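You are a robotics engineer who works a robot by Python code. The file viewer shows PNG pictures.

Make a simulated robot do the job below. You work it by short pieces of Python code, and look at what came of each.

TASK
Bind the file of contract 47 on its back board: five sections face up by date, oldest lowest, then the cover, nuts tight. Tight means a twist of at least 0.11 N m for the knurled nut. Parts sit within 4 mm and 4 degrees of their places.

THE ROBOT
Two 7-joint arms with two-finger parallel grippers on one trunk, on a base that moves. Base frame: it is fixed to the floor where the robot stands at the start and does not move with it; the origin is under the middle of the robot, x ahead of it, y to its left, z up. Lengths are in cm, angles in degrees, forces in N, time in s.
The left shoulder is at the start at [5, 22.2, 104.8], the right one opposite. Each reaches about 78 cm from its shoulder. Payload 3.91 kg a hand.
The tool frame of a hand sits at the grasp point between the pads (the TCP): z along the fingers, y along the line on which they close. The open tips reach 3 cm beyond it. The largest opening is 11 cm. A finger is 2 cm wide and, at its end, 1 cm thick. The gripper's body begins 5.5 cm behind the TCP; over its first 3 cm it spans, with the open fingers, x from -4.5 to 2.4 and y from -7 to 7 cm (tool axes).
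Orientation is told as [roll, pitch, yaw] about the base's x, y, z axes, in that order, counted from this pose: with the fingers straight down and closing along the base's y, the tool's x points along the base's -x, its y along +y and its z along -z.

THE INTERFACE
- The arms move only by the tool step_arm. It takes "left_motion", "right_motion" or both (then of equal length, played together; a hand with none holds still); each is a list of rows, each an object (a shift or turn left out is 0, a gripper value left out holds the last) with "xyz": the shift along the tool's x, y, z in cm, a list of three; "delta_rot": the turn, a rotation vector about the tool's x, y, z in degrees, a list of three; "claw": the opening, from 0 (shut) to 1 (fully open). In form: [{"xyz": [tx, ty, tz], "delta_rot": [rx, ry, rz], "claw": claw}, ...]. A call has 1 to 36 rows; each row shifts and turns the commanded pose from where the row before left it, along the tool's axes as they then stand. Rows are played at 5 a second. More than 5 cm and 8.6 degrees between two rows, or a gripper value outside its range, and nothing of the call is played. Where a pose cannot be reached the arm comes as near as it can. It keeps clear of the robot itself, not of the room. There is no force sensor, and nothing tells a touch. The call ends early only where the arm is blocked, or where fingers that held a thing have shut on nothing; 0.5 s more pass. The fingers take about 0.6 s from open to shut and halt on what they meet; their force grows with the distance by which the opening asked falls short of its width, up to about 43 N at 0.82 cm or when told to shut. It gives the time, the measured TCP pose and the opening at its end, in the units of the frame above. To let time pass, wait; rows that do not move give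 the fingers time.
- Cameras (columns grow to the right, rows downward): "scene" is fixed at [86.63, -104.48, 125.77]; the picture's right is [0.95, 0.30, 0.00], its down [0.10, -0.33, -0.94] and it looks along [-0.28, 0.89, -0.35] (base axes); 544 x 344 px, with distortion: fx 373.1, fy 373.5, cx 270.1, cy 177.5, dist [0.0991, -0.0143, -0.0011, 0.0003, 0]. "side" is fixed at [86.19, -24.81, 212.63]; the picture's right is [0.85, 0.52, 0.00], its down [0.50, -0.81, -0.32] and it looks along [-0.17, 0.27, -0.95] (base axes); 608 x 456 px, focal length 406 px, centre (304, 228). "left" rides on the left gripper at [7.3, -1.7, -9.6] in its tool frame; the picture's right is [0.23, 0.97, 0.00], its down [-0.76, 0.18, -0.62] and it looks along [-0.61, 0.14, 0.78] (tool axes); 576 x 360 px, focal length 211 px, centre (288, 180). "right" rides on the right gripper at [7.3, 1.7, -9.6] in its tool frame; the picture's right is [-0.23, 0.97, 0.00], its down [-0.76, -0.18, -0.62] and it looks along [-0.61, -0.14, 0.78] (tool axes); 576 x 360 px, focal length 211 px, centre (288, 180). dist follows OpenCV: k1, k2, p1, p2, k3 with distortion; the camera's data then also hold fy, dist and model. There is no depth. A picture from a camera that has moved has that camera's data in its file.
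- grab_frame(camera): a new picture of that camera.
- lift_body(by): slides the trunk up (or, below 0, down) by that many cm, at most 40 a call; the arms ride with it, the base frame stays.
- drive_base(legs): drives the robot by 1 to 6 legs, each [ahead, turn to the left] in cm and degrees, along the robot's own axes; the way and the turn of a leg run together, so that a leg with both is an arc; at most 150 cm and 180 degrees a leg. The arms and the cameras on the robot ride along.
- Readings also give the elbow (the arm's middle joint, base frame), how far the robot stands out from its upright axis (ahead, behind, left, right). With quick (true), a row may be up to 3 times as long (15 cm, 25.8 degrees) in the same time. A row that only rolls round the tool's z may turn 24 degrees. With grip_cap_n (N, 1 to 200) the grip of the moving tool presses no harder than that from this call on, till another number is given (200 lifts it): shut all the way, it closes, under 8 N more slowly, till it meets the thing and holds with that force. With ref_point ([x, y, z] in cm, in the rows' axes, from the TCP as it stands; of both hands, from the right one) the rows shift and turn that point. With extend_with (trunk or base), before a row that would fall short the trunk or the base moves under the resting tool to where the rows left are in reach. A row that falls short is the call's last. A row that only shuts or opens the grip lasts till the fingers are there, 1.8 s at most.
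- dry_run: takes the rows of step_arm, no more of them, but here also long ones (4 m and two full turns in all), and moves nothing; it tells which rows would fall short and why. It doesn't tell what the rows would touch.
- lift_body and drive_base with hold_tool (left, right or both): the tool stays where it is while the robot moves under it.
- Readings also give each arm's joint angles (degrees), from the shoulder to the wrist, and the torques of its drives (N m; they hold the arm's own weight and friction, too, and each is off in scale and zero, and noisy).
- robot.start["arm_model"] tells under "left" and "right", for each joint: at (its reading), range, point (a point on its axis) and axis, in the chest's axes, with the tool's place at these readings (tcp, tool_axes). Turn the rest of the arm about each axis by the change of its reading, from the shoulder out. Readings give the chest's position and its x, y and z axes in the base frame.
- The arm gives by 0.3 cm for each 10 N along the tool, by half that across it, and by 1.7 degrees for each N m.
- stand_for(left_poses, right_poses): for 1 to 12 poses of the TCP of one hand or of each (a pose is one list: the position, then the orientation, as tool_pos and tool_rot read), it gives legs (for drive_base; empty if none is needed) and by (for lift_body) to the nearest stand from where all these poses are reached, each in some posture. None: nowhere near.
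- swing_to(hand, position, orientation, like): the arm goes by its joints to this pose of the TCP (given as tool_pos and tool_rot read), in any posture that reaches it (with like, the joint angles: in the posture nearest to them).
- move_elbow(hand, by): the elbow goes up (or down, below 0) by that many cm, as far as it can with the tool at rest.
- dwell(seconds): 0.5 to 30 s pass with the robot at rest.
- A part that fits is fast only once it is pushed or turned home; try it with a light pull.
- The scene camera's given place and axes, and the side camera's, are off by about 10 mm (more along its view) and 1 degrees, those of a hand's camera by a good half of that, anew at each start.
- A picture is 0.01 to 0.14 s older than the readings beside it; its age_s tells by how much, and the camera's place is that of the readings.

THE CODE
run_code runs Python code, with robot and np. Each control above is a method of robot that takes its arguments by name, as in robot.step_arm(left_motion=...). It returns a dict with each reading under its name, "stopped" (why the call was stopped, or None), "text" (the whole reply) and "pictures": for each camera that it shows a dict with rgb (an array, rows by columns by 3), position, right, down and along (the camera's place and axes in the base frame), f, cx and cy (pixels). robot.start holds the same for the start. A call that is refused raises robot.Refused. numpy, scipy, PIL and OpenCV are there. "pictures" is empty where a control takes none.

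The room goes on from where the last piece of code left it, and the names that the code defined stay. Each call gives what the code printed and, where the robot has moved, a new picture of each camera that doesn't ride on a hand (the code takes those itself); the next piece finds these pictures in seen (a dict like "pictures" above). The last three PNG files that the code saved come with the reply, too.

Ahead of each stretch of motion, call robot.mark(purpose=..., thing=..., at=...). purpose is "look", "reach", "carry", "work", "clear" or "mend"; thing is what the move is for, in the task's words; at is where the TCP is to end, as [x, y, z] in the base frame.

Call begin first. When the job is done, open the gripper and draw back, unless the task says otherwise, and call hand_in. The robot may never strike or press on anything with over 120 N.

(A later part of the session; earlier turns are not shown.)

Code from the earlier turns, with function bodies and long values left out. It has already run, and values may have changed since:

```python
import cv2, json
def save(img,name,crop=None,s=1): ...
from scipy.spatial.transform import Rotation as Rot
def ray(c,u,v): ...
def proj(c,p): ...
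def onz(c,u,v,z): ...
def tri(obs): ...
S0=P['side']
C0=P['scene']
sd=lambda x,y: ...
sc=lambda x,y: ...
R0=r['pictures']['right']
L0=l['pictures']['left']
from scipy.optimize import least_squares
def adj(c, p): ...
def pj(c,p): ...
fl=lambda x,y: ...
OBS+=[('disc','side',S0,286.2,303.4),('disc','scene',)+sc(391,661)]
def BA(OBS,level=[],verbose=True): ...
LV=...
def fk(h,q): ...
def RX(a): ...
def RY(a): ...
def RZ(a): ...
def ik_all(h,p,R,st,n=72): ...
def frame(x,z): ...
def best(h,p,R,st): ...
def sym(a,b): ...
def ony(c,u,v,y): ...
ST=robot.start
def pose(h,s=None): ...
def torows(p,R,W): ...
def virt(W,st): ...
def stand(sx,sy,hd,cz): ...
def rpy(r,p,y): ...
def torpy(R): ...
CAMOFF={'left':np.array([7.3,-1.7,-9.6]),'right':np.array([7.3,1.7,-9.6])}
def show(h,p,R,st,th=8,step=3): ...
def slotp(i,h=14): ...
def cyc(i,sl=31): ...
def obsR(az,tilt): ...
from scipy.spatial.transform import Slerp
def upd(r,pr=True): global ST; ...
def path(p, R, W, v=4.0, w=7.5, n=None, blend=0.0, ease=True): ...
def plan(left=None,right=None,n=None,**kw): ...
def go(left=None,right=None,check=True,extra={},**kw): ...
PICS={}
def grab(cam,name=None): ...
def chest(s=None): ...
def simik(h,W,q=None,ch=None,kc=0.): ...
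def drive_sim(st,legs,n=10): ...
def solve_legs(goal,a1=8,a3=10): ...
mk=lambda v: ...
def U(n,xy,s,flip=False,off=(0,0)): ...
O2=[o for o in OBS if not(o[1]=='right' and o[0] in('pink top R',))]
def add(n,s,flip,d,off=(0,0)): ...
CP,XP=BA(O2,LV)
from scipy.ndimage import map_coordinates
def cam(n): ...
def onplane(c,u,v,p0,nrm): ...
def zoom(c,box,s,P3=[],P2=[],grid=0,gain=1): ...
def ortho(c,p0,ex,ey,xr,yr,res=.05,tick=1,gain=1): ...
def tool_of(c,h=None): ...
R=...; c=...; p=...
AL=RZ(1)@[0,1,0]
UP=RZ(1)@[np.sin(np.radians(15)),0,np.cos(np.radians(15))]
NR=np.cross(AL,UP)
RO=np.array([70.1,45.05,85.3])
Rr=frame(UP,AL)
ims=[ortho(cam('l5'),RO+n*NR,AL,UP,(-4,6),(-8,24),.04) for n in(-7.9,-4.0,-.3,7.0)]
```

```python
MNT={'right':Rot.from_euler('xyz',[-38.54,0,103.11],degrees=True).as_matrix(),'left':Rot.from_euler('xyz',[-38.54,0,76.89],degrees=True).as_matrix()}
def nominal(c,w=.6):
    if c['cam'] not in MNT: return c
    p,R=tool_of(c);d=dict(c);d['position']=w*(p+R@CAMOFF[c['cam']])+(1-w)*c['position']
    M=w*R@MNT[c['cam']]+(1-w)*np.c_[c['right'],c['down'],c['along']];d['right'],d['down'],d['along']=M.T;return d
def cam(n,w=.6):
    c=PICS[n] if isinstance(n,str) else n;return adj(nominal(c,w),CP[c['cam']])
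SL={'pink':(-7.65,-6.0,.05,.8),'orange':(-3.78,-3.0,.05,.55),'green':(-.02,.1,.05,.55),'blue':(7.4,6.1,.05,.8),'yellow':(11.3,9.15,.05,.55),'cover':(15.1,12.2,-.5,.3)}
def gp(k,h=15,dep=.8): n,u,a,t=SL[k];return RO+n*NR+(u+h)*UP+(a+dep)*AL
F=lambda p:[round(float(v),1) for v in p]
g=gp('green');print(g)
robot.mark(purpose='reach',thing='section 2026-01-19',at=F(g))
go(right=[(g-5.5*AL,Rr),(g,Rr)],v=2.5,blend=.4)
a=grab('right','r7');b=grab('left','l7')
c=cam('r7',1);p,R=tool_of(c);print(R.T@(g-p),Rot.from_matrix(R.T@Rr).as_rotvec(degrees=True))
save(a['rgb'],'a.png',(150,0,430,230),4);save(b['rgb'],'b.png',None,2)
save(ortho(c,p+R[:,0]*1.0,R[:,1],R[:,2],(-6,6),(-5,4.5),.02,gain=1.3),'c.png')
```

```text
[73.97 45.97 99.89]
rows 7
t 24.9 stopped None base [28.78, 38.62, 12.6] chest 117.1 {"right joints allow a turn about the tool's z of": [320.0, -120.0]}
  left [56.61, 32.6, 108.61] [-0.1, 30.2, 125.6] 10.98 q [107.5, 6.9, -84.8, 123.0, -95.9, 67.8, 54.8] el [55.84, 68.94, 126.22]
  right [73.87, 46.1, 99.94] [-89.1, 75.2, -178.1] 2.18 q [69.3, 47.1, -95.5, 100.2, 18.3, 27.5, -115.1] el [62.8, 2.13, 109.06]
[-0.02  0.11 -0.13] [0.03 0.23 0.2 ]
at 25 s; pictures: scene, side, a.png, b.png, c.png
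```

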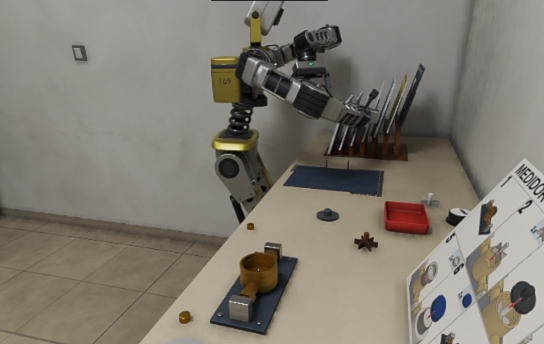

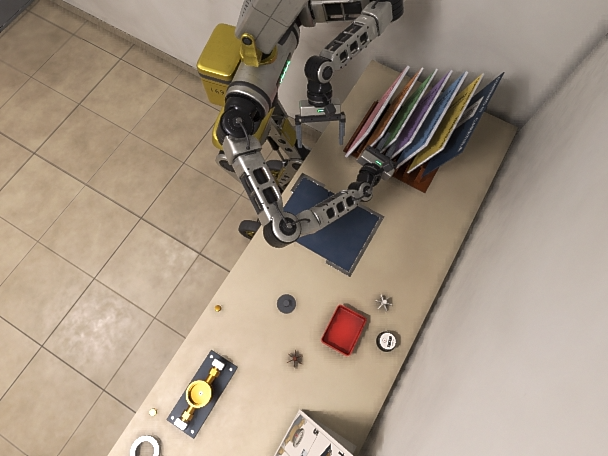

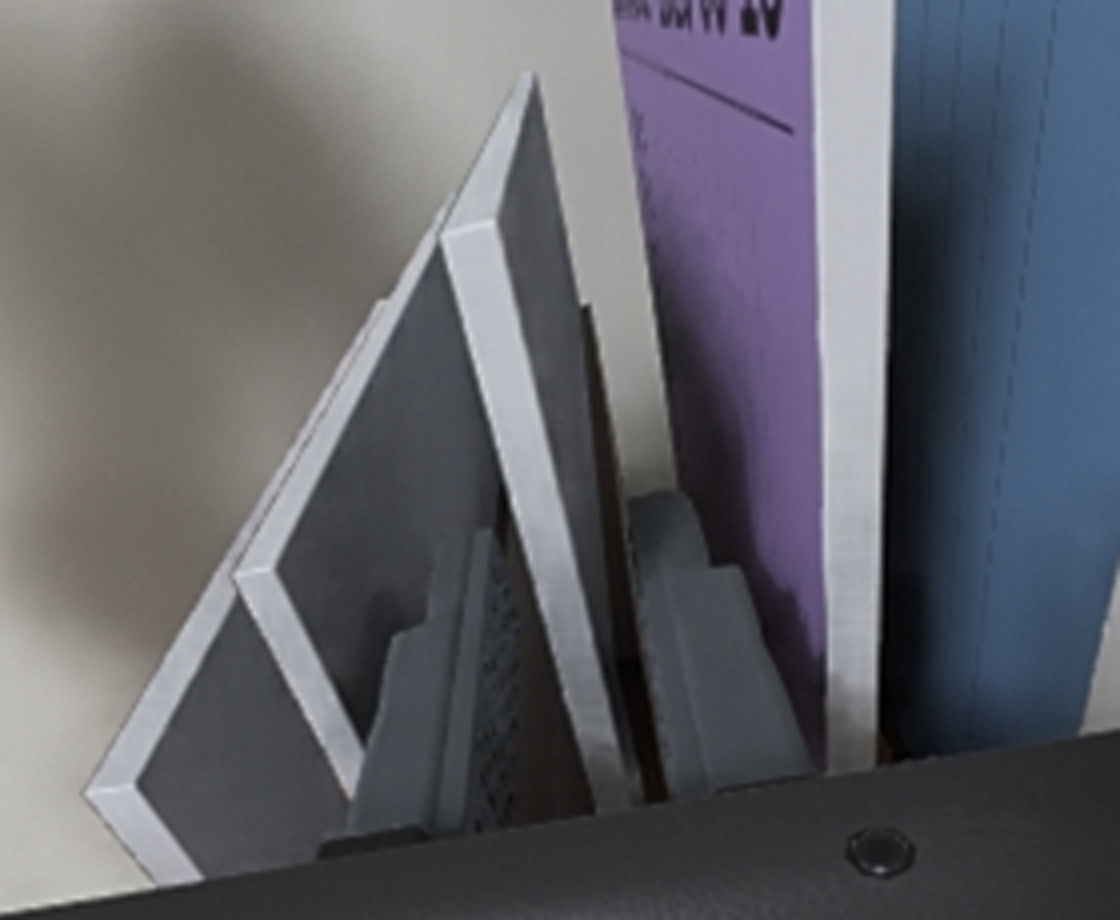

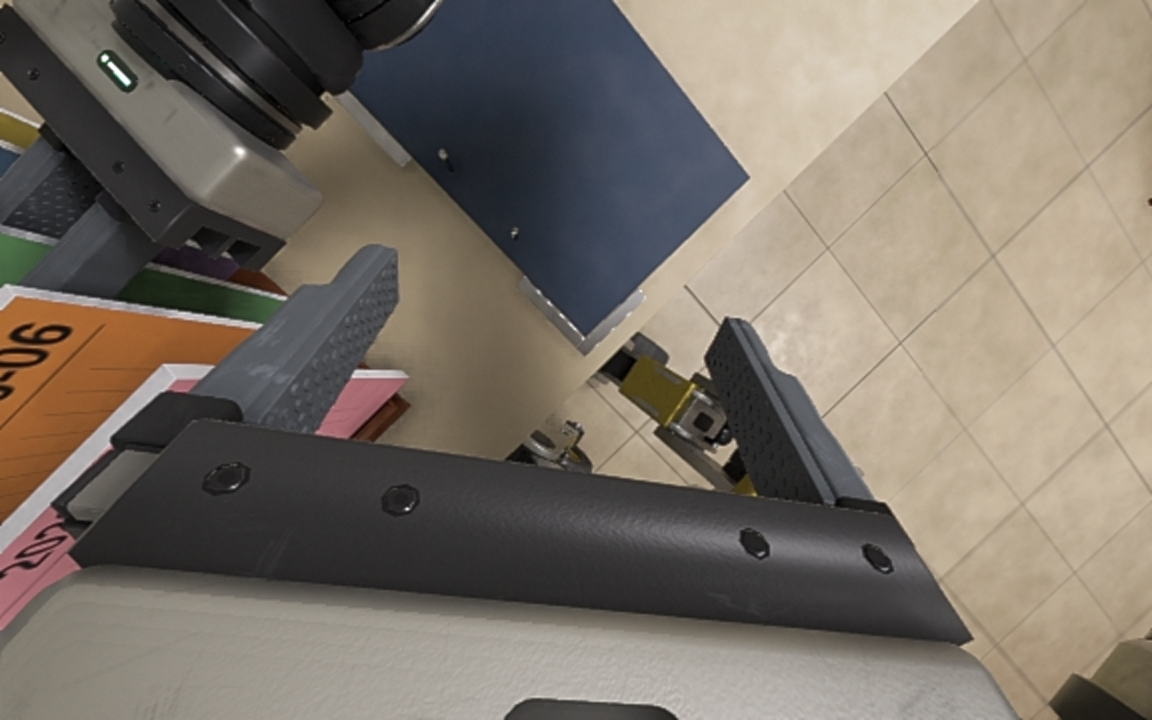

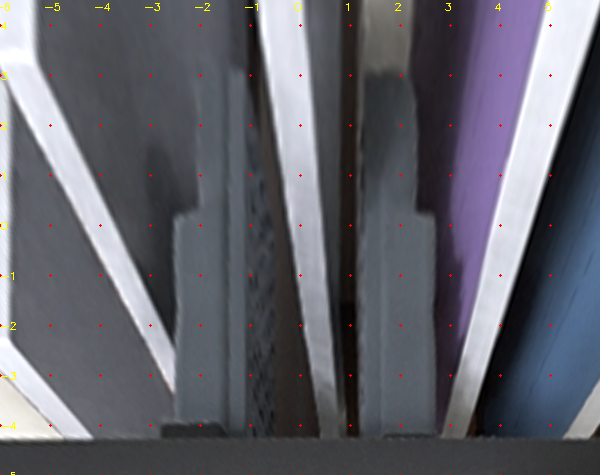

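```python
BY=RZ(.7);Rp=BY@frame([0,-1,0],[1,0,0]);POST=np.array([[63.23,29.02,84.5],[71.23,29.1,84.5]])
def sheetpts(p,R,n=6): return np.array([p+R@[x,0,z] for x in np.linspace(-15,6.5,n) for z in np.linspace(-.9,29.5,n)])
def slerp(A,B,t): return Slerp([0,1],Rot.from_matrix([A,B]))(t).as_matrix()
hov=np.array([53.4,15.1,88.5])
W1=[(g+1.0*UP-.08*NR-.5*AL,Rr),(g+3*UP-.4*NR-31*AL,Rr)]
W2=[(np.array([62,12,96.]),slerp(Rr,Rp,.7)),(hov,Rp)]
for w in path(*W1[-1],W2,blend=2)[::2]:
    S=sheetpts(w[0],w[1]);print(w[0],S.min(0),S.max(0))
print(robot.dry_run(right_motion=torows(*pose('right'),W1+W2+[(hov-[0,0,6.3],Rp),(hov-[5,0,6.7],Rp)]))['text'])
robot.mark(purpose='reach',thing='section 2026-01-19',at=F(g))
upd(robot.step_arm(right_motion=[{'xyz':[0,.05,0],'claw':0}]))
a=grab('right','r8');print(ST['right_joint torques'])
robot.mark(purpose='carry',thing='section 2026-01-19',at=F(hov-[0,0,6]))
p,R=pose('right')
rows=torows(p,R,[(p+.4*UP-.04*NR,R),(p+1.0*UP-.1*NR-.5*AL,R)]+path(p+1.0*UP-.1*NR-.5*AL,R,W1[1:],v=3))
upd(robot.step_arm(right_motion=rows))
a2=grab('right','r9');b=grab('left','l9');print(ST['right_joint torques'])
save(np.hstack([a['rgb'][:230,200:380],a2['rgb'][:230,200:380]]),'a.png',None,4);save(b['rgb'],'b.png',None,2)
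```

```text
[ 74.5   14.89 102.68] [70.29 13.83 88.26] [ 76.67  44.74 109.56]
[ 72.45  14.41 101.58] [66.71 12.38 87.81] [ 79.78  45.93 111.1 ]
[ 69.98  13.84 100.26] [63.   10.64 87.81] [ 83.44  46.16 111.85]
[67.52 13.29 98.94] [60.03  9.   88.3 ] [ 86.56  45.03 111.27]
[65.01 12.81 97.54] [57.76  7.6  89.09] [ 88.76  42.67 109.22]
[62.21 12.7  95.74] [55.96  6.77 89.73] [ 89.51  39.46 105.44]
[58.95 13.29 93.23] [54.36  6.91 89.72] [88.35 35.99 99.76]
[55.3  14.44 90.14] [52.93  7.89 89.03] [85.22 32.36 92.51]
[53.4 15.1 88.5] [52.32  8.59 88.5 ] [82.98 30.46 88.5 ]
every row is in reach
t 25.6 stopped None base [28.78, 38.62, 12.6] chest 117.1 {"right joints allow a turn about the tool's z of": [320.0, -120.0]}
  left [56.61, 32.6, 108.61] [0.0, 30.2, 125.6] 10.98 q [107.4, 6.9, -84.8, 123.0, -95.9, 67.8, 54.8] el [55.61, 68.93, 126.19]
  right [74.01, 45.97, 100.01] [-89.0, 75.0, -178.1] 0.56 q [69.3, 47.2, -95.4, 100.1, 18.3, 27.4, -115.0] el [62.8, 2.13, 109.06]
[11.3, 0.52, 6.34, 2.03, 0.25, 0.63, -0.06]
t 29.2 stopped None base [28.78, 38.62, 12.6] chest 117.11 {"right joints allow a turn about the tool's z of": [280.0, -70.0]}
  left [56.62, 32.6, 108.61] [0.0, 30.2, 125.6] 10.98 q [107.4, 6.9, -84.8, 123.0, -95.9, 67.8, 54.8] el [55.61, 68.93, 126.19]
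  right [74.97, 14.82, 102.79] [-90.5, 75.2, -179.3] 0.56 q [75.1, 83.2, -101.0, 87.2, 6.6, 75.8, -102.0] el [50.28, -9.95, 115.28]
[7.71, 2.22, 6.56, 0.31, 1.63, 0.91, -0.04]
at 29 s; pictures: scene, side, a.png, b.png
```

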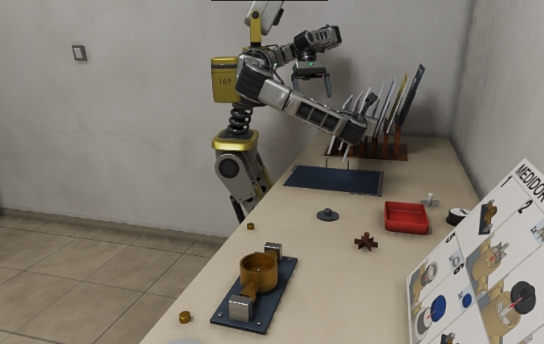

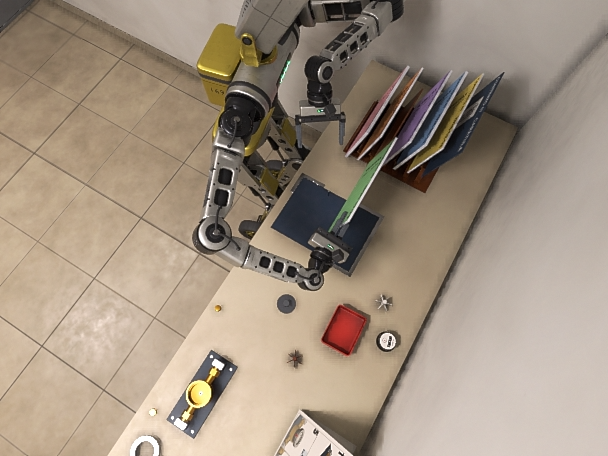

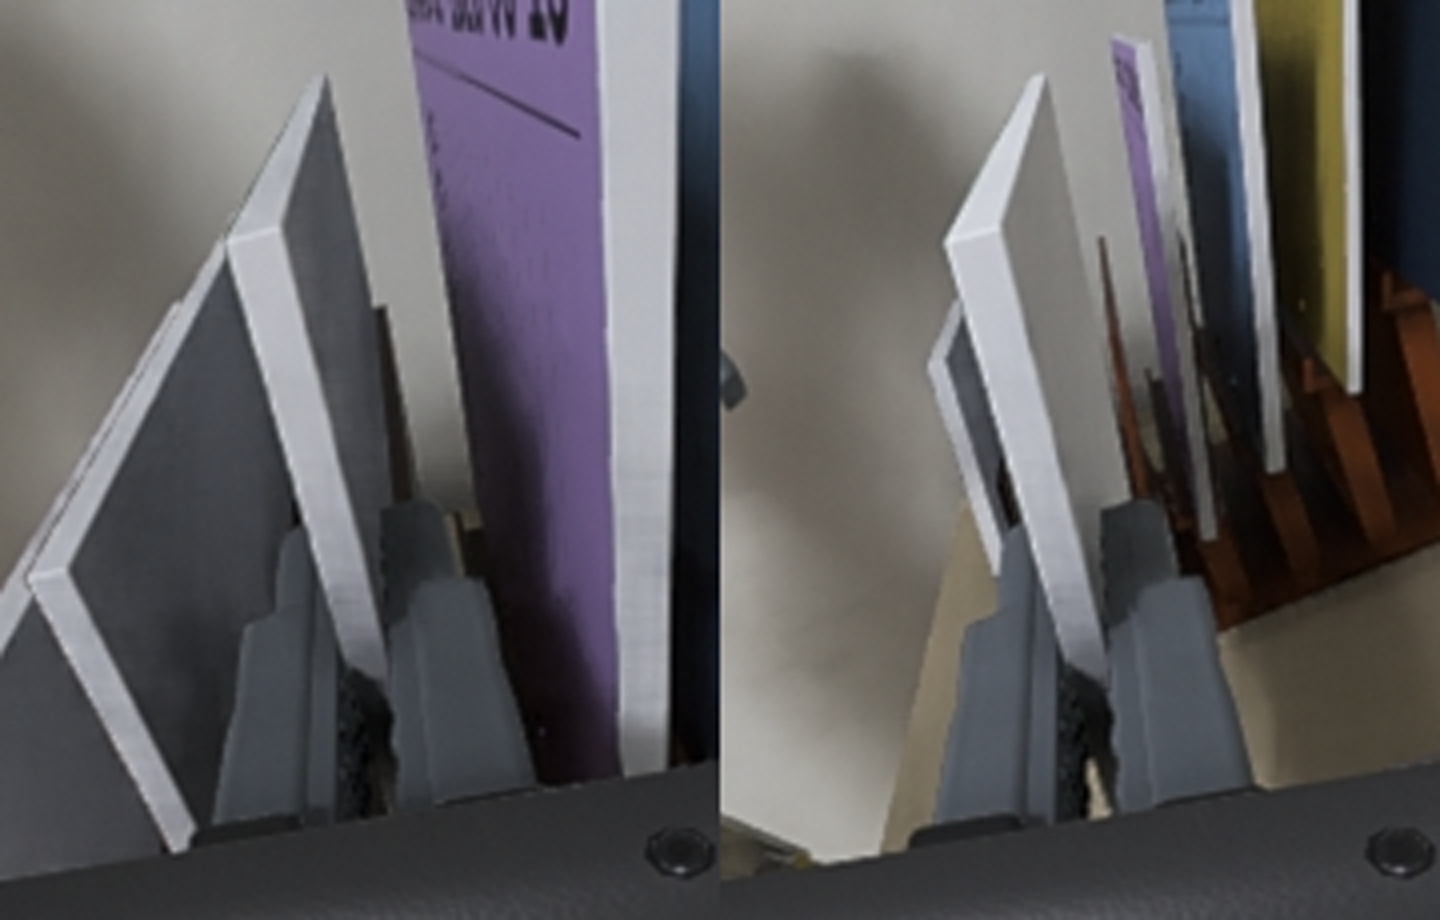

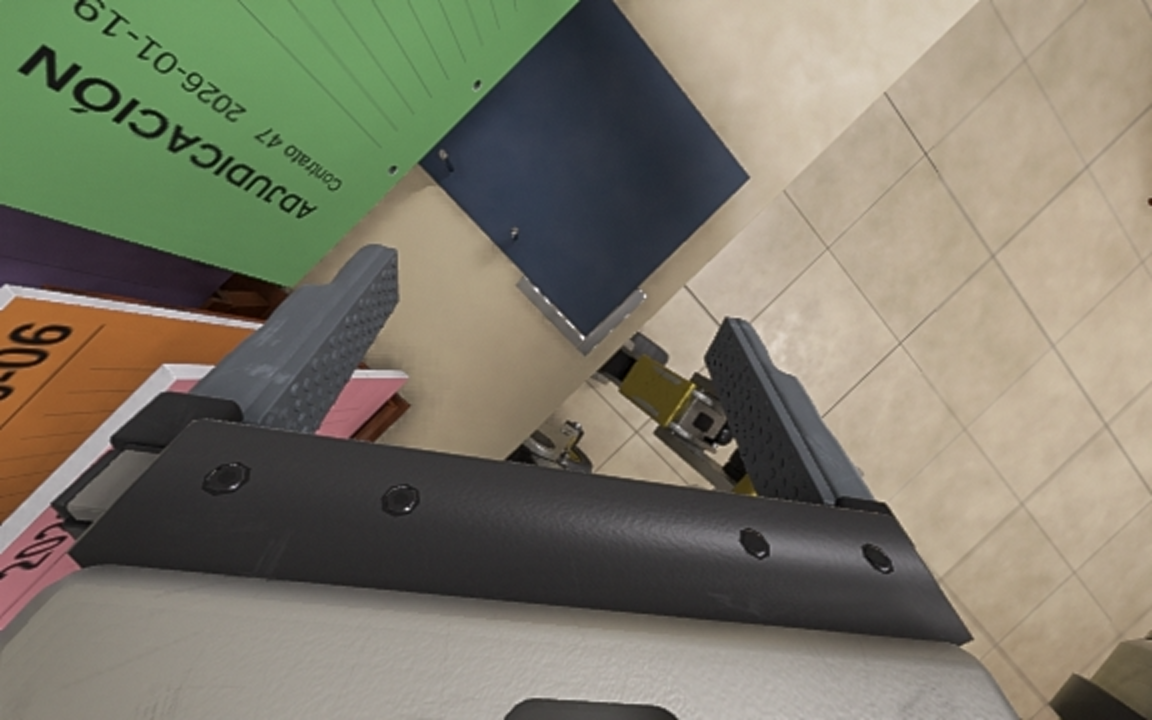

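```python
PK=pose('left')
def handpts(p,R,op=11): return np.array([p+R@[x,s*(op/2+y),z] for x in(-1,1) for s in(-1,1) for y,z in((0,3),(1,3),(1.5,0),(1.5,-3))]+[p+R@[x,y,z] for x in(-4.5,2.4) for y in(-7,0,7) for z in(-5.5,-11)]+[p+R@[9.5,y,-9] for y in(-3,3)])
def mind(A,B): return np.linalg.norm(A[:,None]-B[None],axis=2).min()
Ro=obsR(-50,25);po=np.array([66.3,29.3,105.])-Ro@CAMOFF['left'];print(po,handpts(po,Ro).min(0))
hov=np.array([53.2,12.6,87.])
W2=[(np.array([71.5,10.8,101]),slerp(Rr,Rp,.15)),(np.array([62,10.5,95.]),slerp(Rr,Rp,.7)),(hov,Rp)]
PR=path(*pose('right'),W2,blend=1.5,w=6.5);n=len(PR)
PL=[PK]*(n-10)+path(*PK,[(po,Ro)],n=10)
print(n,[round(mind(handpts(*l_[:2]),sheetpts(*r_[:2],20)),1) for l_,r_ in zip(PL,PR)],max(sheetpts(*r_[:2])[:,1].max() for r_ in PR))
A={'left_motion':torows(*pose('left'),PL),'right_motion':torows(*pose('right'),PR)}
t=robot.dry_run(**A)['text'];print(t)
if 'every row' in t:
    robot.mark(purpose='carry',thing='section 2026-01-19',at=[53.3,15.2,82.3])
    upd(robot.step_arm(**A))
    a=grab('right','r10');b=grab('left','l10');print(ST['right_joint torques'])
    save(a['rgb'],'a.png',None,2);save(b['rgb'],'b.png',None,2.5)
```

```text
[63.35 30.17 93.21] [52.38 24.32 90.07]
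20 [np.float64(11.9), np.float64(12.0), np.float64(12.3), np.float64(12.7), np.float64(13.1), np.float64(13.5), np.float64(13.9), np.float64(14.2), np.float64(14.5), np.float64(14.8), np.float64(14.3), np.float64(13.1), np.float64(11.3), np.float64(9.7), np.float64(8.3), np.float64(6.9), np.float64(5.3), np.float64(4.1), np.float64(3.4), np.float64(3.1)] 44.17185962338485
every row is in reach
t 33.6 stopped None base [28.78, 38.62, 12.6] chest 117.12 {"left joints allow a turn about the tool's z of": [230.0, -160.0], "right joints allow a turn about the tool's z of": [310.0, -20.0]}
  left [63.54, 30.26, 93.24] [-0.2, 25.3, 129.9] 10.98 q [91.9, -2.6, -104.3, 104.5, -112.3, 58.7, 52.3] el [58.1, 64.35, 117.64]
  right [53.17, 12.65, 86.96] [-90.1, 0.2, 90.9] 0.56 q [5.4, 67.4, -107.8, 124.1, 91.3, 111.5, -145.2] el [44.94, -8.24, 103.71]
[1.45, 7.0, 0.28, 4.23, -1.36, 0.99, 0.01]
at 34 s; pictures: scene, side, a.png, b.png
```

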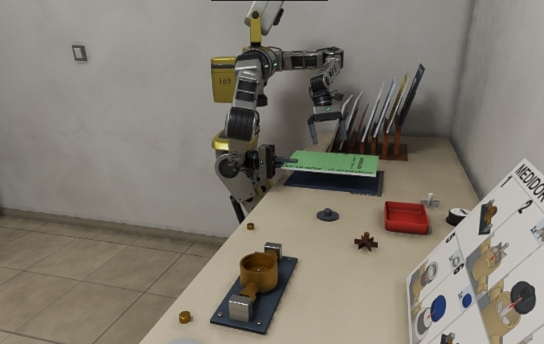

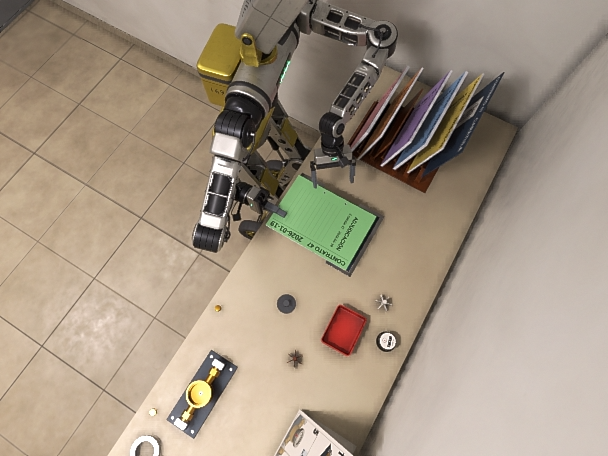

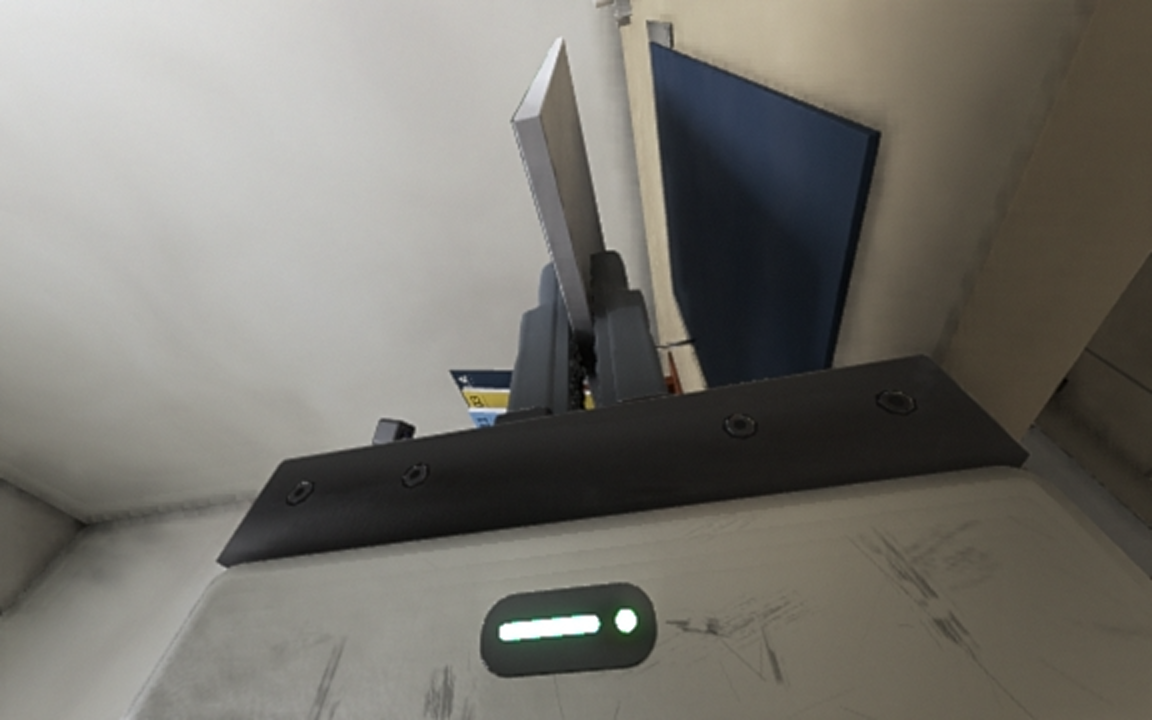

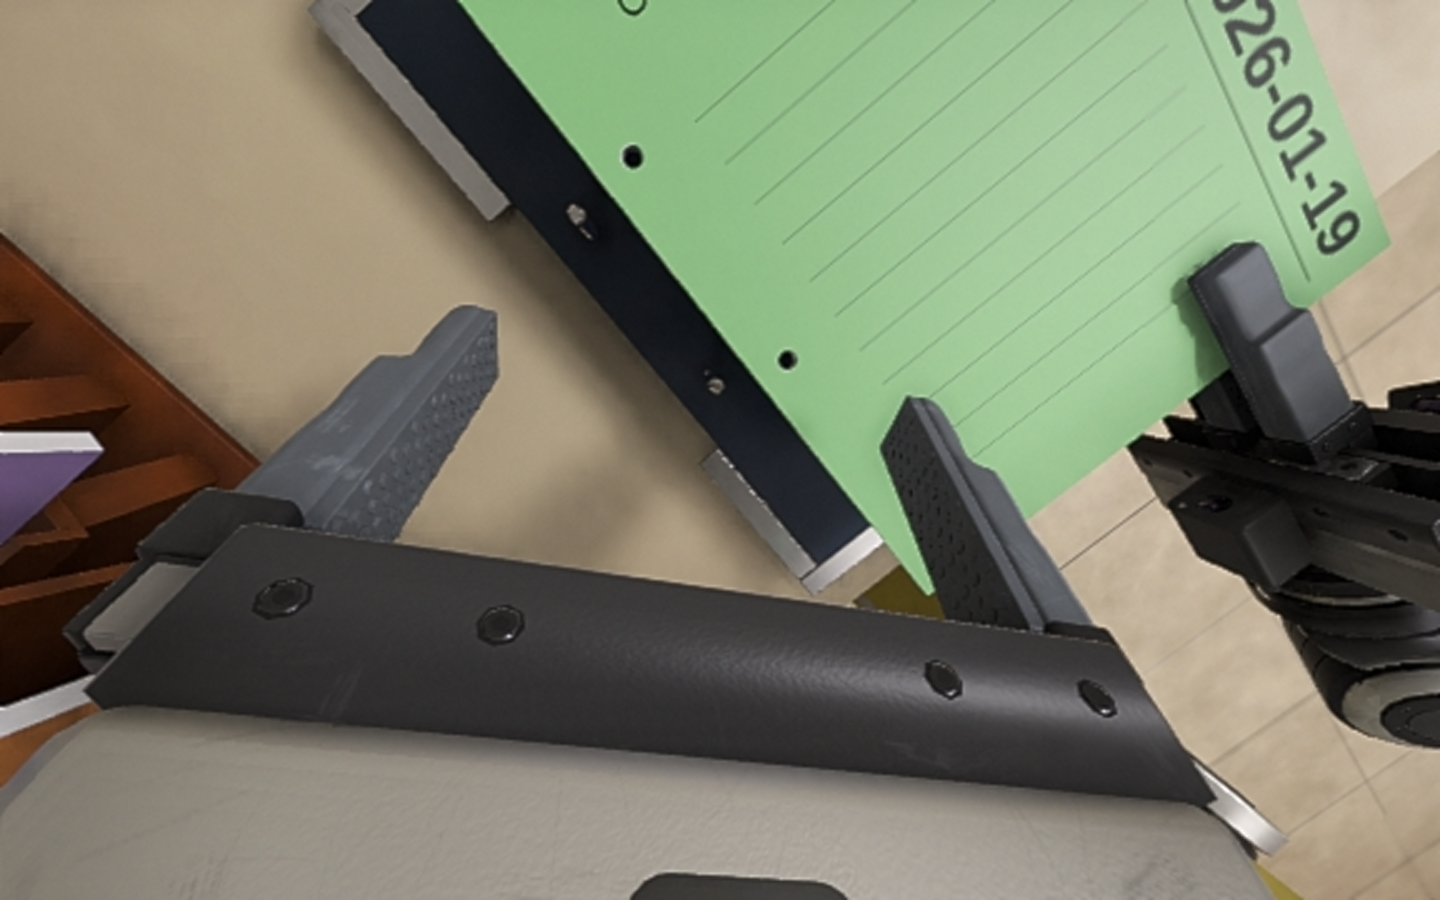

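```python
c=cam('l10');print(c['position'])
ims=[zoom(c,(u-14,v-14,u+14,v+14),14,grid=5,gain=gn) for u,v,gn in((286,153,2),(231,87,2),(314,143,1),(252,62,1))]
save(np.vstack([np.hstack(ims[:2]),np.hstack(ims[2:])]),'a.png')
save(np.hstack([zoom(cam(n),(245,10,295,70),10,grid=10) for n in('r9','r10')]),'b.png')
save(np.vstack([ortho(c,[0,0,z],[1,0,0],[0,1,0],(50,86),(24,33),.03,gain=1.3) for z in(80.25,84.5,87.2)]),'c.png')
```

```text
[ 66.31  28.82 105.15]
at 34 s; pictures: a.png, b.png, c.png
```

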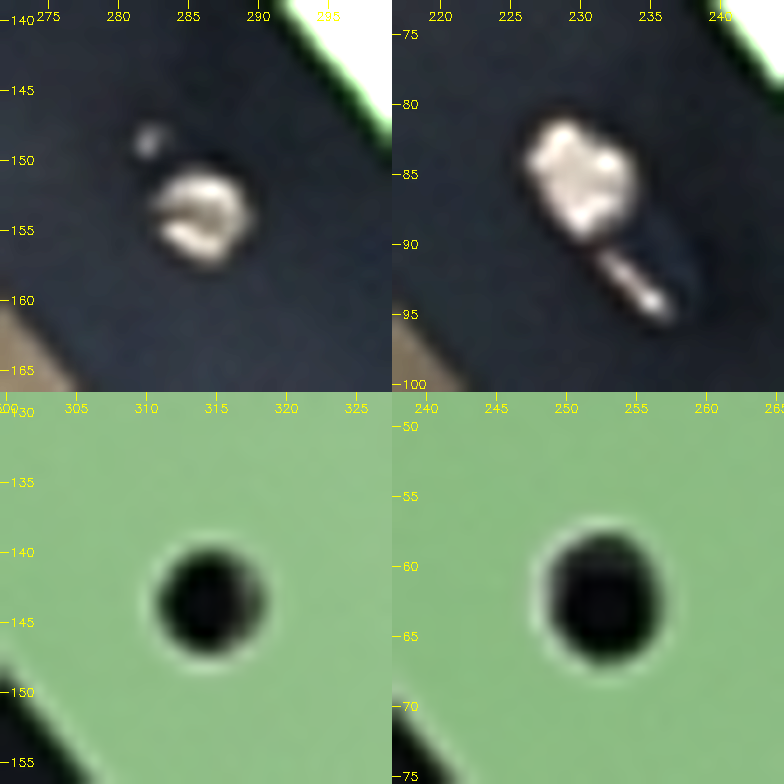

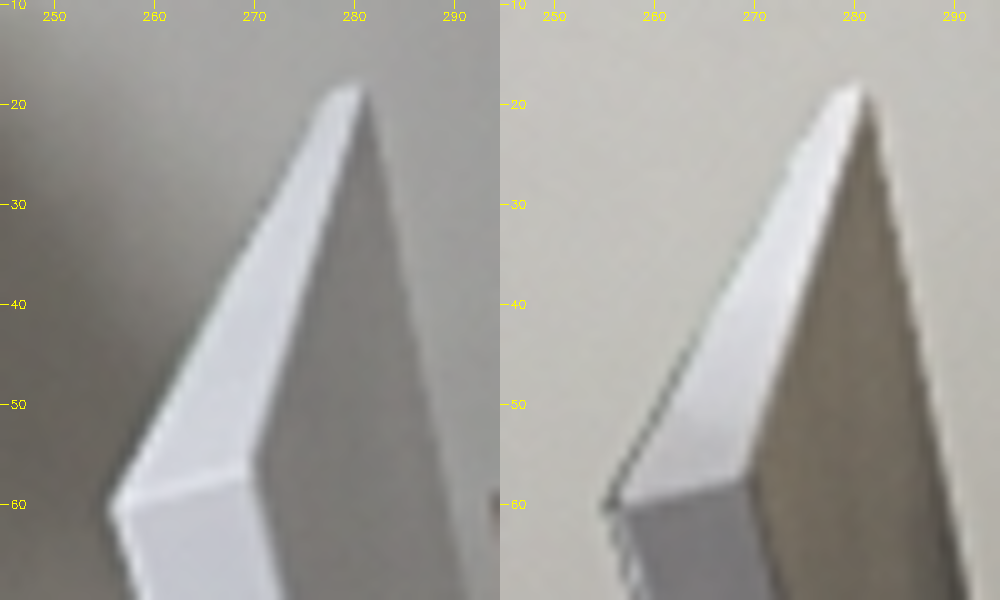

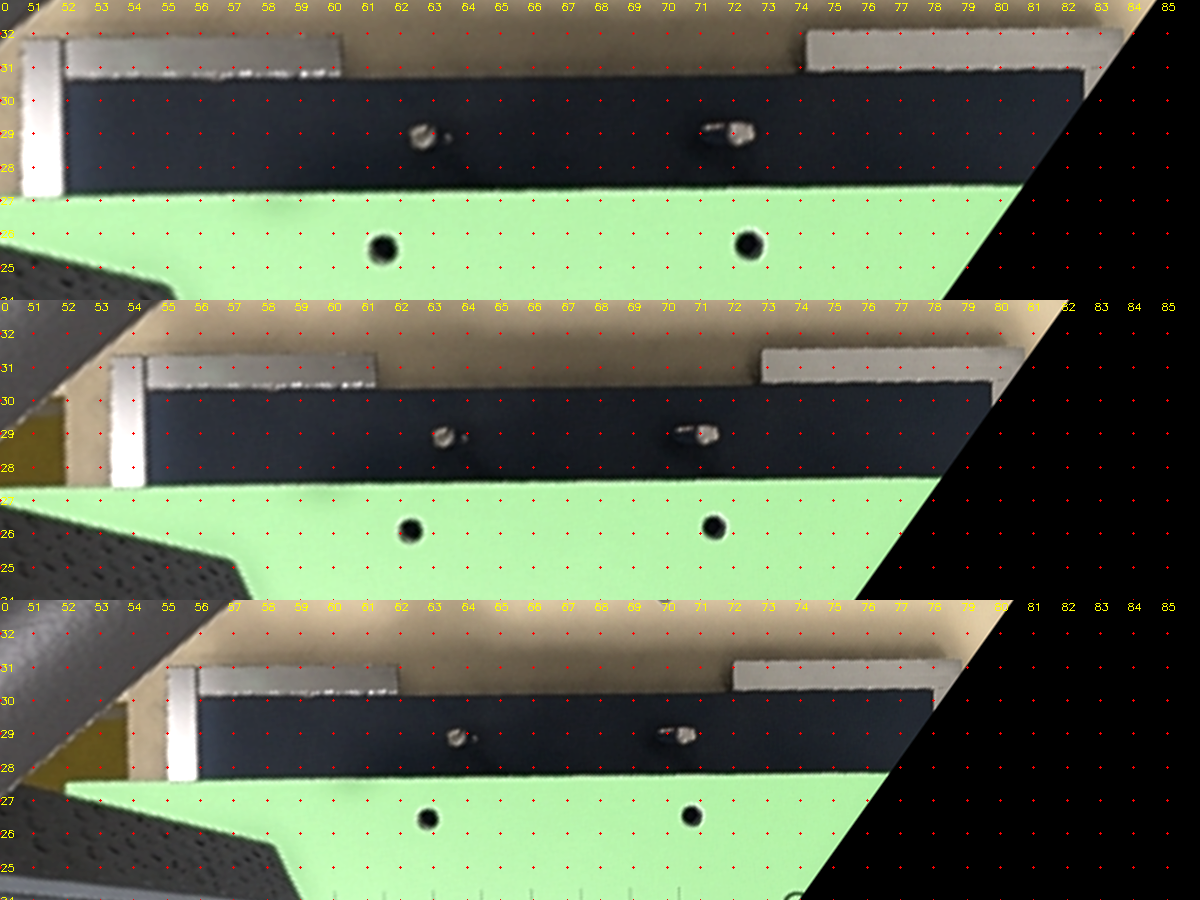

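```python
def patch(c,p0,R=np.eye(3),r=.8,res=.02):
    xs=np.arange(-r,r+1e-9,res);G=np.array(p0)+xs[None,:,None]*R[:,0]+xs[:,None,None]*R[:,1];uv=pj(c,G)
    return np.stack([map_coordinates(c['rgb'][...,k].astype(float),[uv[...,1],uv[...,0]],order=3) for k in range(3)],-1),xs
def circ(c,p0,R=np.eye(3),rr=(.12,.52),th=.5,it=4):
    # edge of a round spot against its surround, seen from the outside in
    p0=np.array(p0,float)
    im,xs=patch(c,p0,R,.7);bg=np.median(im.reshape(-1,3),0);D=cv2.GaussianBlur(np.linalg.norm(im-bg,axis=2),(0,0),8);j,i=np.unravel_index(D.argmax(),D.shape);p0=p0+xs[i]*R[:,0]+xs[j]*R[:,1]
    an=np.linspace(0,2*np.pi,36,endpoint=False);rs=np.arange(rr[1]+.12,0,-.01)
    for _ in range(it):
        G=p0+rs[None,:,None]*(np.cos(an)[:,None,None]*R[:,0]+np.sin(an)[:,None,None]*R[:,1]);uv=pj(c,G)
        V=np.stack([map_coordinates(c['rgb'][...,k].astype(float),[uv[...,1],uv[...,0]],order=1) for k in range(3)],-1)
        bg=np.median(V[:,:8].reshape(-1,3),0);D=np.linalg.norm(V-bg,axis=2);E=[]
        for k in range(36):
            d=D[k];m=d[(rs<rr[1])&(rs>rr[0])].max();i=np.argmax((d>th*m)&(rs<rr[1]));E.append([rs[i]*np.cos(an[k]),rs[i]*np.sin(an[k])])
        E=np.array(E);s=least_squares(lambda v:np.hypot(*(E-v[:2]).T)-v[2],[0,0,.3],loss='soft_l1',f_scale=.02)
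        p0=p0+s.x[0]*R[:,0]+s.x[1]*R[:,1]
    return p0,round(2*s.x[2],3),round(float(np.std(s.fun)),3)
np.set_printoptions(precision=3)
c=cam('l10');p,R=pose('right');Rs=np.c_[R[:,2],-R[:,0],-R[:,1]]
H=[circ(c,p+R@[-13.8,-.28,z],Rs) for z in(9.9,17.9)];print(H,np.linalg.norm(H[0][0]-H[1][0]),[R.T@(h[0]-p) for h in H])
for z in(84.0,84.3,84.5):
    Q=[circ(c,[q[0],q[1],z],rr=(.12,.4)) for q in POST];print(Q,np.linalg.norm(Q[0][0]-Q[1][0]))
save(np.hstack([zoom(cam('r1'),(470,0,525,65),10,grid=10),zoom(cam('l4'),(310,-20,365,45),10,grid=10)]),'a.png')
save(np.hstack([ortho(cam('r10'),POST[1],[.6,-.8,0],[0,0,1],(-2,2),(-5,2),.01,gain=1.3),ortho(cam('r1'),POST[0],[.96,-.28,0],[0,0,1],(-2,2),(-5,2),.01),ortho(cam('r1'),POST[1],[.9,-.43,0],[0,0,1],(-2,2),(-5,2),.01)]),'b.png')
```

```text
[(array([62.836, 26.444, 87.21 ]), np.float64(0.571), 0.011), (array([70.734, 26.529, 87.224]), np.float64(0.57), 0.012)] 7.898606038225938 [array([-13.64 ,  -0.28 ,   9.882]), array([-13.601,  -0.28 ,  17.78 ])]
[(array([63.206, 28.902, 84.   ]), np.float64(0.579), 0.02), (array([71.329, 28.986, 84.   ]), np.float64(0.587), 0.03)] 8.123458238411192
[(array([63.251, 28.901, 84.3  ]), np.float64(0.572), 0.021), (array([71.258, 28.985, 84.3  ]), np.float64(0.581), 0.029)] 8.007709421675532
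[(array([63.282, 28.9  , 84.5  ]), np.float64(0.566), 0.019), (array([71.209, 28.981, 84.5  ]), np.float64(0.572), 0.029)] 7.927759811551029
at 34 s; pictures: a.png, b.png
```

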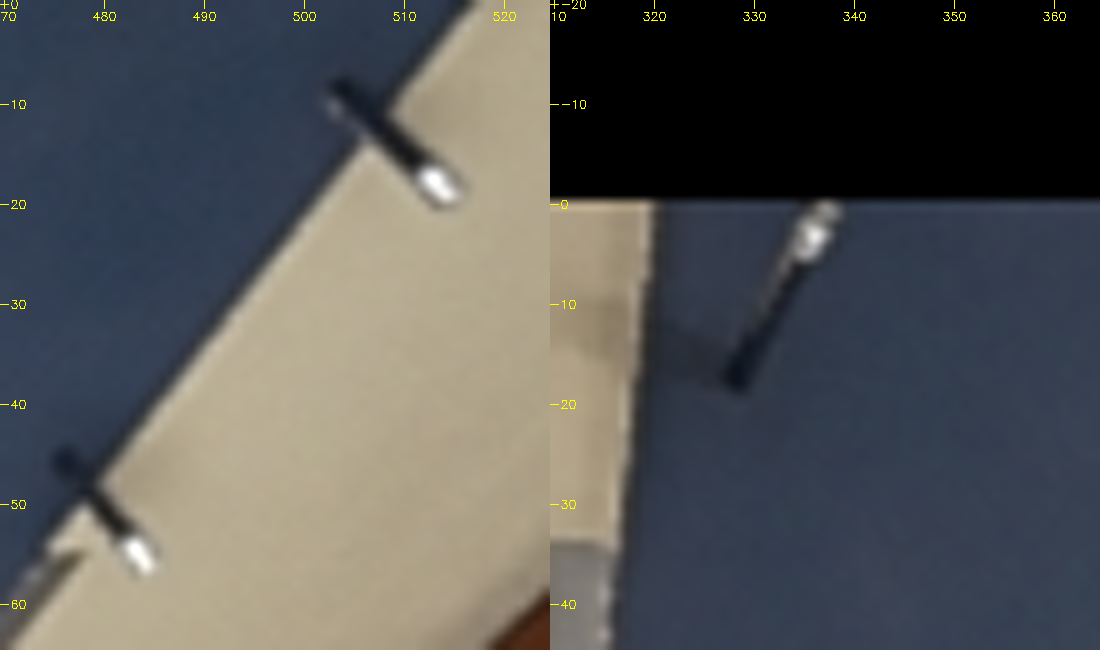

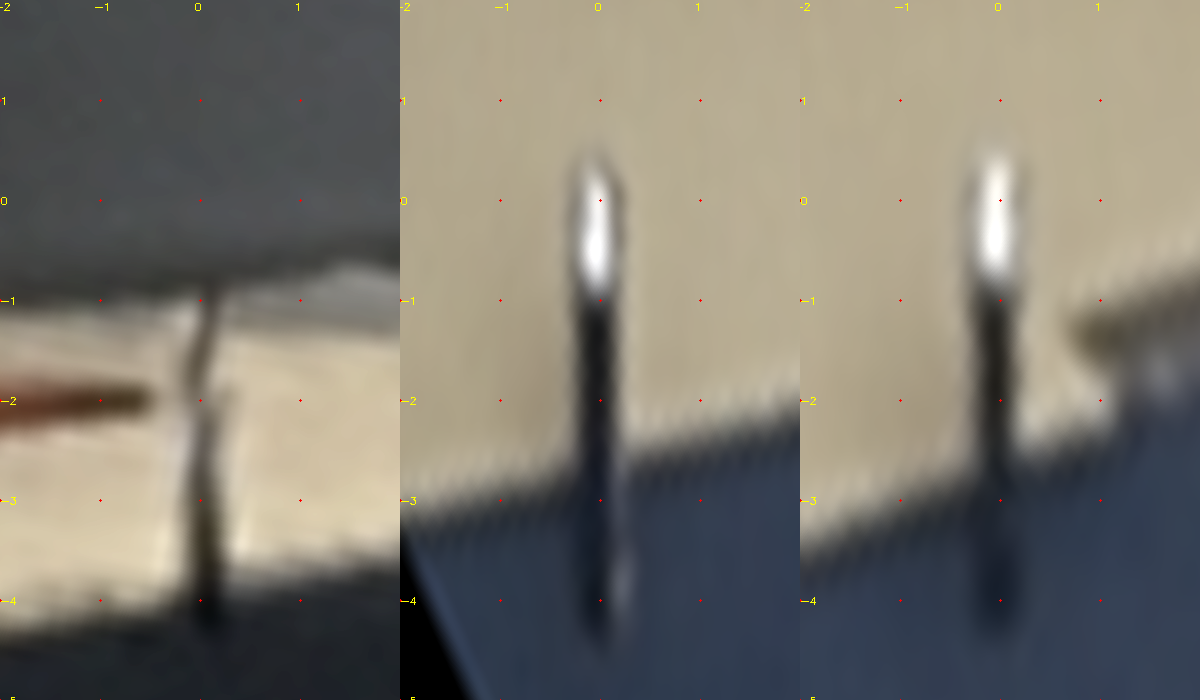

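```python
def pair(c,A,B):
    # scale along the rays so that the two are 8 cm apart
    k=8/np.linalg.norm(A-B);o=c['position'];A,B=o+(A-o)*k,o+(B-o)*k
    return (A+B)/2,np.degrees(np.arctan2(*(B-A)[[1,0]]))
def holes(n,t,hx=-13.7,hz=13.85,pr=True):
    c=cam(n,1);p,R=tool_of(c,'right');Rs=np.c_[R[:,2],-R[:,0],-R[:,1]]
    H=[circ(c,p+R@[hx,-t/2,z],Rs) for z in(hz-4,hz+4)];m,y=pair(c,H[0][0],H[1][0])
    if pr: print('holes',m,round(y,2),[h[1:] for h in H],'in tool',R.T@(m-p),'plane z',(H[0][0][2]+H[1][0][2])/2)
    return m,y
def posts(n,pr=True):
    c=cam(n,1);Q=[circ(c,[q[0],q[1],84.3],rr=(.12,.4)) for q in POST];m,y=pair(c,Q[0][0],Q[1][0])
    if pr: print('posts',m,round(y,2),[h[1:] for h in Q])
    return m,y
def rel(h,steps):
    # steps: (shift in base axes, optional opening), cumulated from the pose as it stands
    p,R=pose(h);W=[]
    for s in steps: W.append((p+np.array(s[0],float),R,s[1] if len(s)>1 else None))
    return torows(p,R,W)
hm,hy=holes('l10',.56);pm,py=posts('l10');d=pm-hm;d[2]=-1.3
p,R=pose('right')
robot.mark(purpose='carry',thing='section 2026-01-19',at=F(p+[d[0],d[1],-4.7]))
upd(robot.step_arm(right_motion=rel('right',[(d*[.3,.3,.15],),(d*[.75,.75,.5],),(d*[.95,.95,.85],),(d,)])))
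b=grab('left','l11');holes('l11',.56)
c0=cam('l10',1);c=cam('l11',1);PP=[pj(c0,pm+s*4*np.array([np.cos(np.radians(py)),np.sin(np.radians(py)),0])+[0,0,dz]) for s in(-1,1) for dz in(0,1.35)]
save(np.hstack([zoom(c,(u-14,v-14,u+14,v+14),14,P2=PP,grid=5) for u,v in((286,153),(231,87))]),'a.png')
save(b['rgb'],'b.png',None,2)
print(cv2.phaseCorrelate(*[PICS[n]['rgb'][0:190,0:130].mean(2) for n in('l10','l11')]))
```

```text
holes [66.825 26.454 86.964] 0.61 [(np.float64(0.571), 0.011), (np.float64(0.569), 0.012)] in tool [-13.588  -0.027  13.87 ] plane z 87.21665399282243
posts [67.288 28.94  84.292] 0.6 [(np.float64(0.572), 0.021), (np.float64(0.58), 0.029)]
t 34.9 stopped None base [28.78, 38.62, 12.6] chest 117.09 {"right joints allow a turn about the tool's z of": [320.0, -20.0]}
  left [63.54, 30.26, 93.24] [-0.2, 25.3, 129.9] 10.98 q [91.9, -2.5, -104.2, 104.5, -112.3, 58.8, 52.3] el [58.1, 64.35, 117.64]
  right [53.59, 15.12, 85.69] [-89.8, 0.2, 90.9] 0.56 q [-0.9, 62.9, -98.0, 122.4, 91.3, 107.4, -148.8] el [43.45, -7.22, 101.59]
holes [67.377 28.915 85.625] 0.47 [(np.float64(0.573), 0.009), (np.float64(0.561), 0.018)] in tool [-13.577  -0.031  14.002] plane z 85.87378633271103
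((0.2755445709194362, -0.01549124841923799), 0.955542214501238)
at 35 s; pictures: scene, side, a.png, b.png
```

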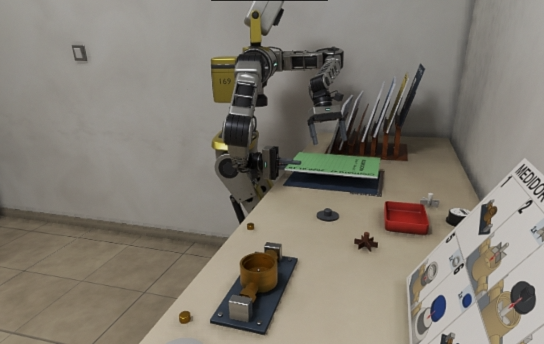

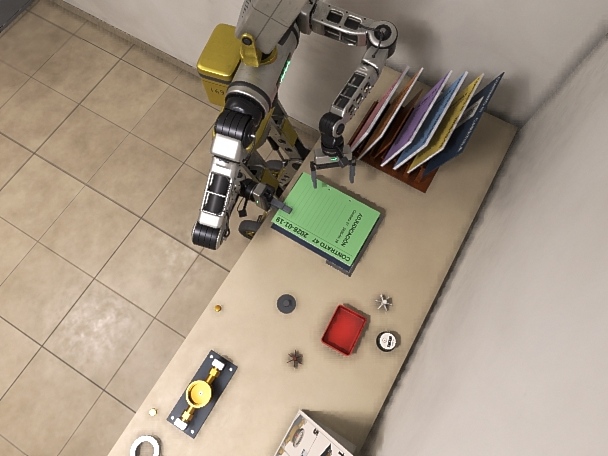

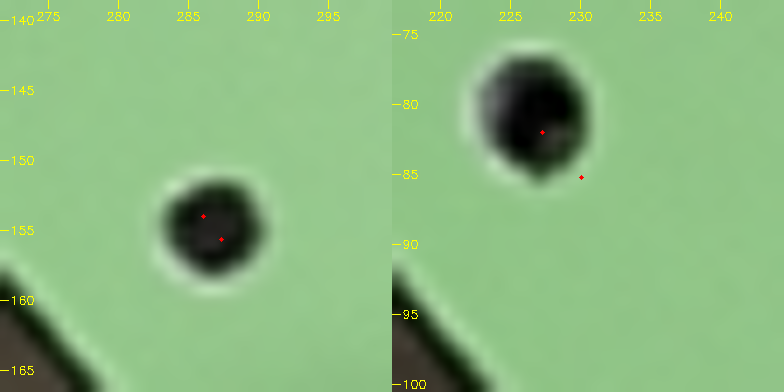

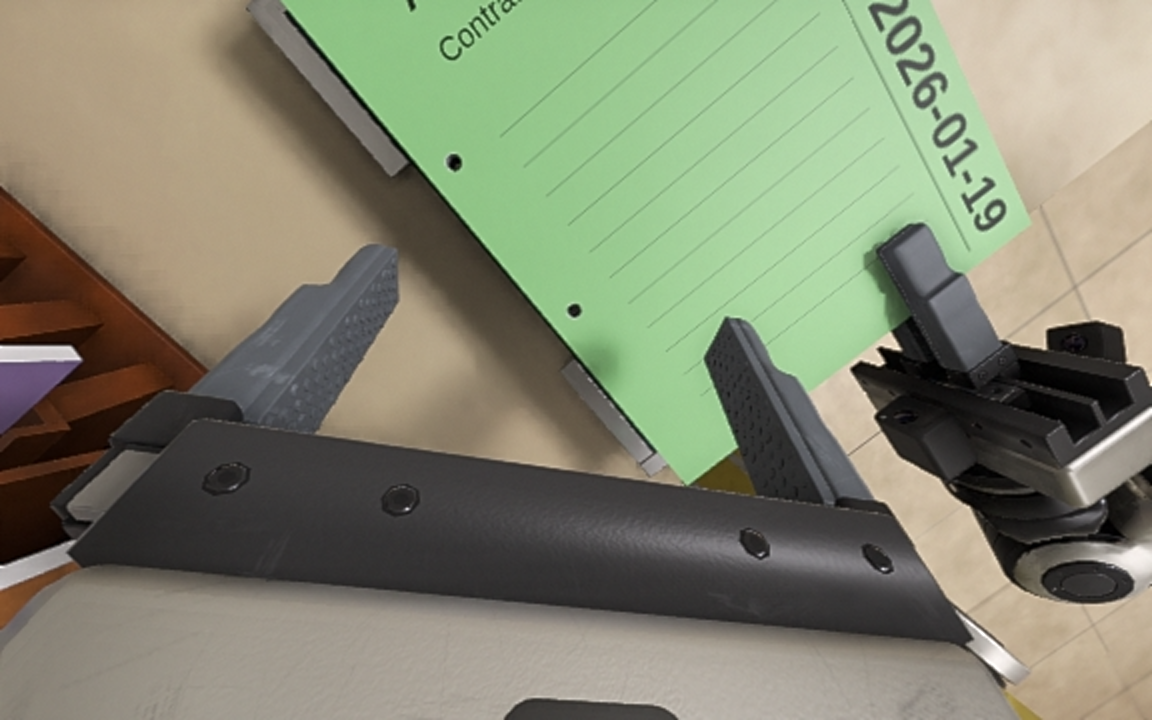

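```python
print(ST['right_joint torques'])
e=np.array([-.08,.02,0]);Z=np.array([0,0,1.])
rows=rel('right',[(e-z*Z,) for z in(.2,.5,.8,1.1,1.5)])
print(robot.dry_run(right_motion=rows+rel('right',[([0,0,-1.7],),([-5,0,-2.2],)]))['text'])
upd(robot.step_arm(right_motion=rows));print(ST['right_joint torques'])
b=grab('left','l12');a=grab('right','r12');holes('l12',.56)
c=cam('l12',1)
save(np.hstack([zoom(c,(u-14,v-14,u+14,v+14),14,grid=5) for u,v in((286,153),(231,87))]),'a.png')
c=cam('r12',1);save(ortho(c,[52.15,0,0],[0,-1,0],[0,0,1],(-17,-6),(78,87),.0125,gain=1.5),'b.png')
```

```text
[1.33, 5.37, 0.93, 4.36, -1.49, 0.89, 0.02]
every row is in reach
t 36.1 stopped None base [28.78, 38.62, 12.6] chest 117.14 {"right joints allow a turn about the tool's z of": [320.0, -20.0]}
  left [63.58, 30.2, 93.3] [-0.2, 25.3, 129.9] 10.98 q [92.0, -2.5, -104.2, 104.5, -112.3, 58.7, 52.3] el [58.24, 64.27, 117.58]
  right [53.54, 15.06, 84.17] [-89.9, 0.2, 90.9] 0.56 q [-8.2, 61.2, -89.5, 118.6, 90.0, 103.8, -146.9] el [41.8, -7.55, 101.01]
[0.39, 5.57, 0.82, 4.31, -1.48, 1.03, 0.08]
holes [67.262 28.839 84.245] 0.56 [(np.float64(0.709), 0.013), (np.float64(0.692), 0.053)] in tool [-13.562  -0.146  13.937] plane z 84.37834834382707
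at 36 s; pictures: scene, side, a.png, b.png
```

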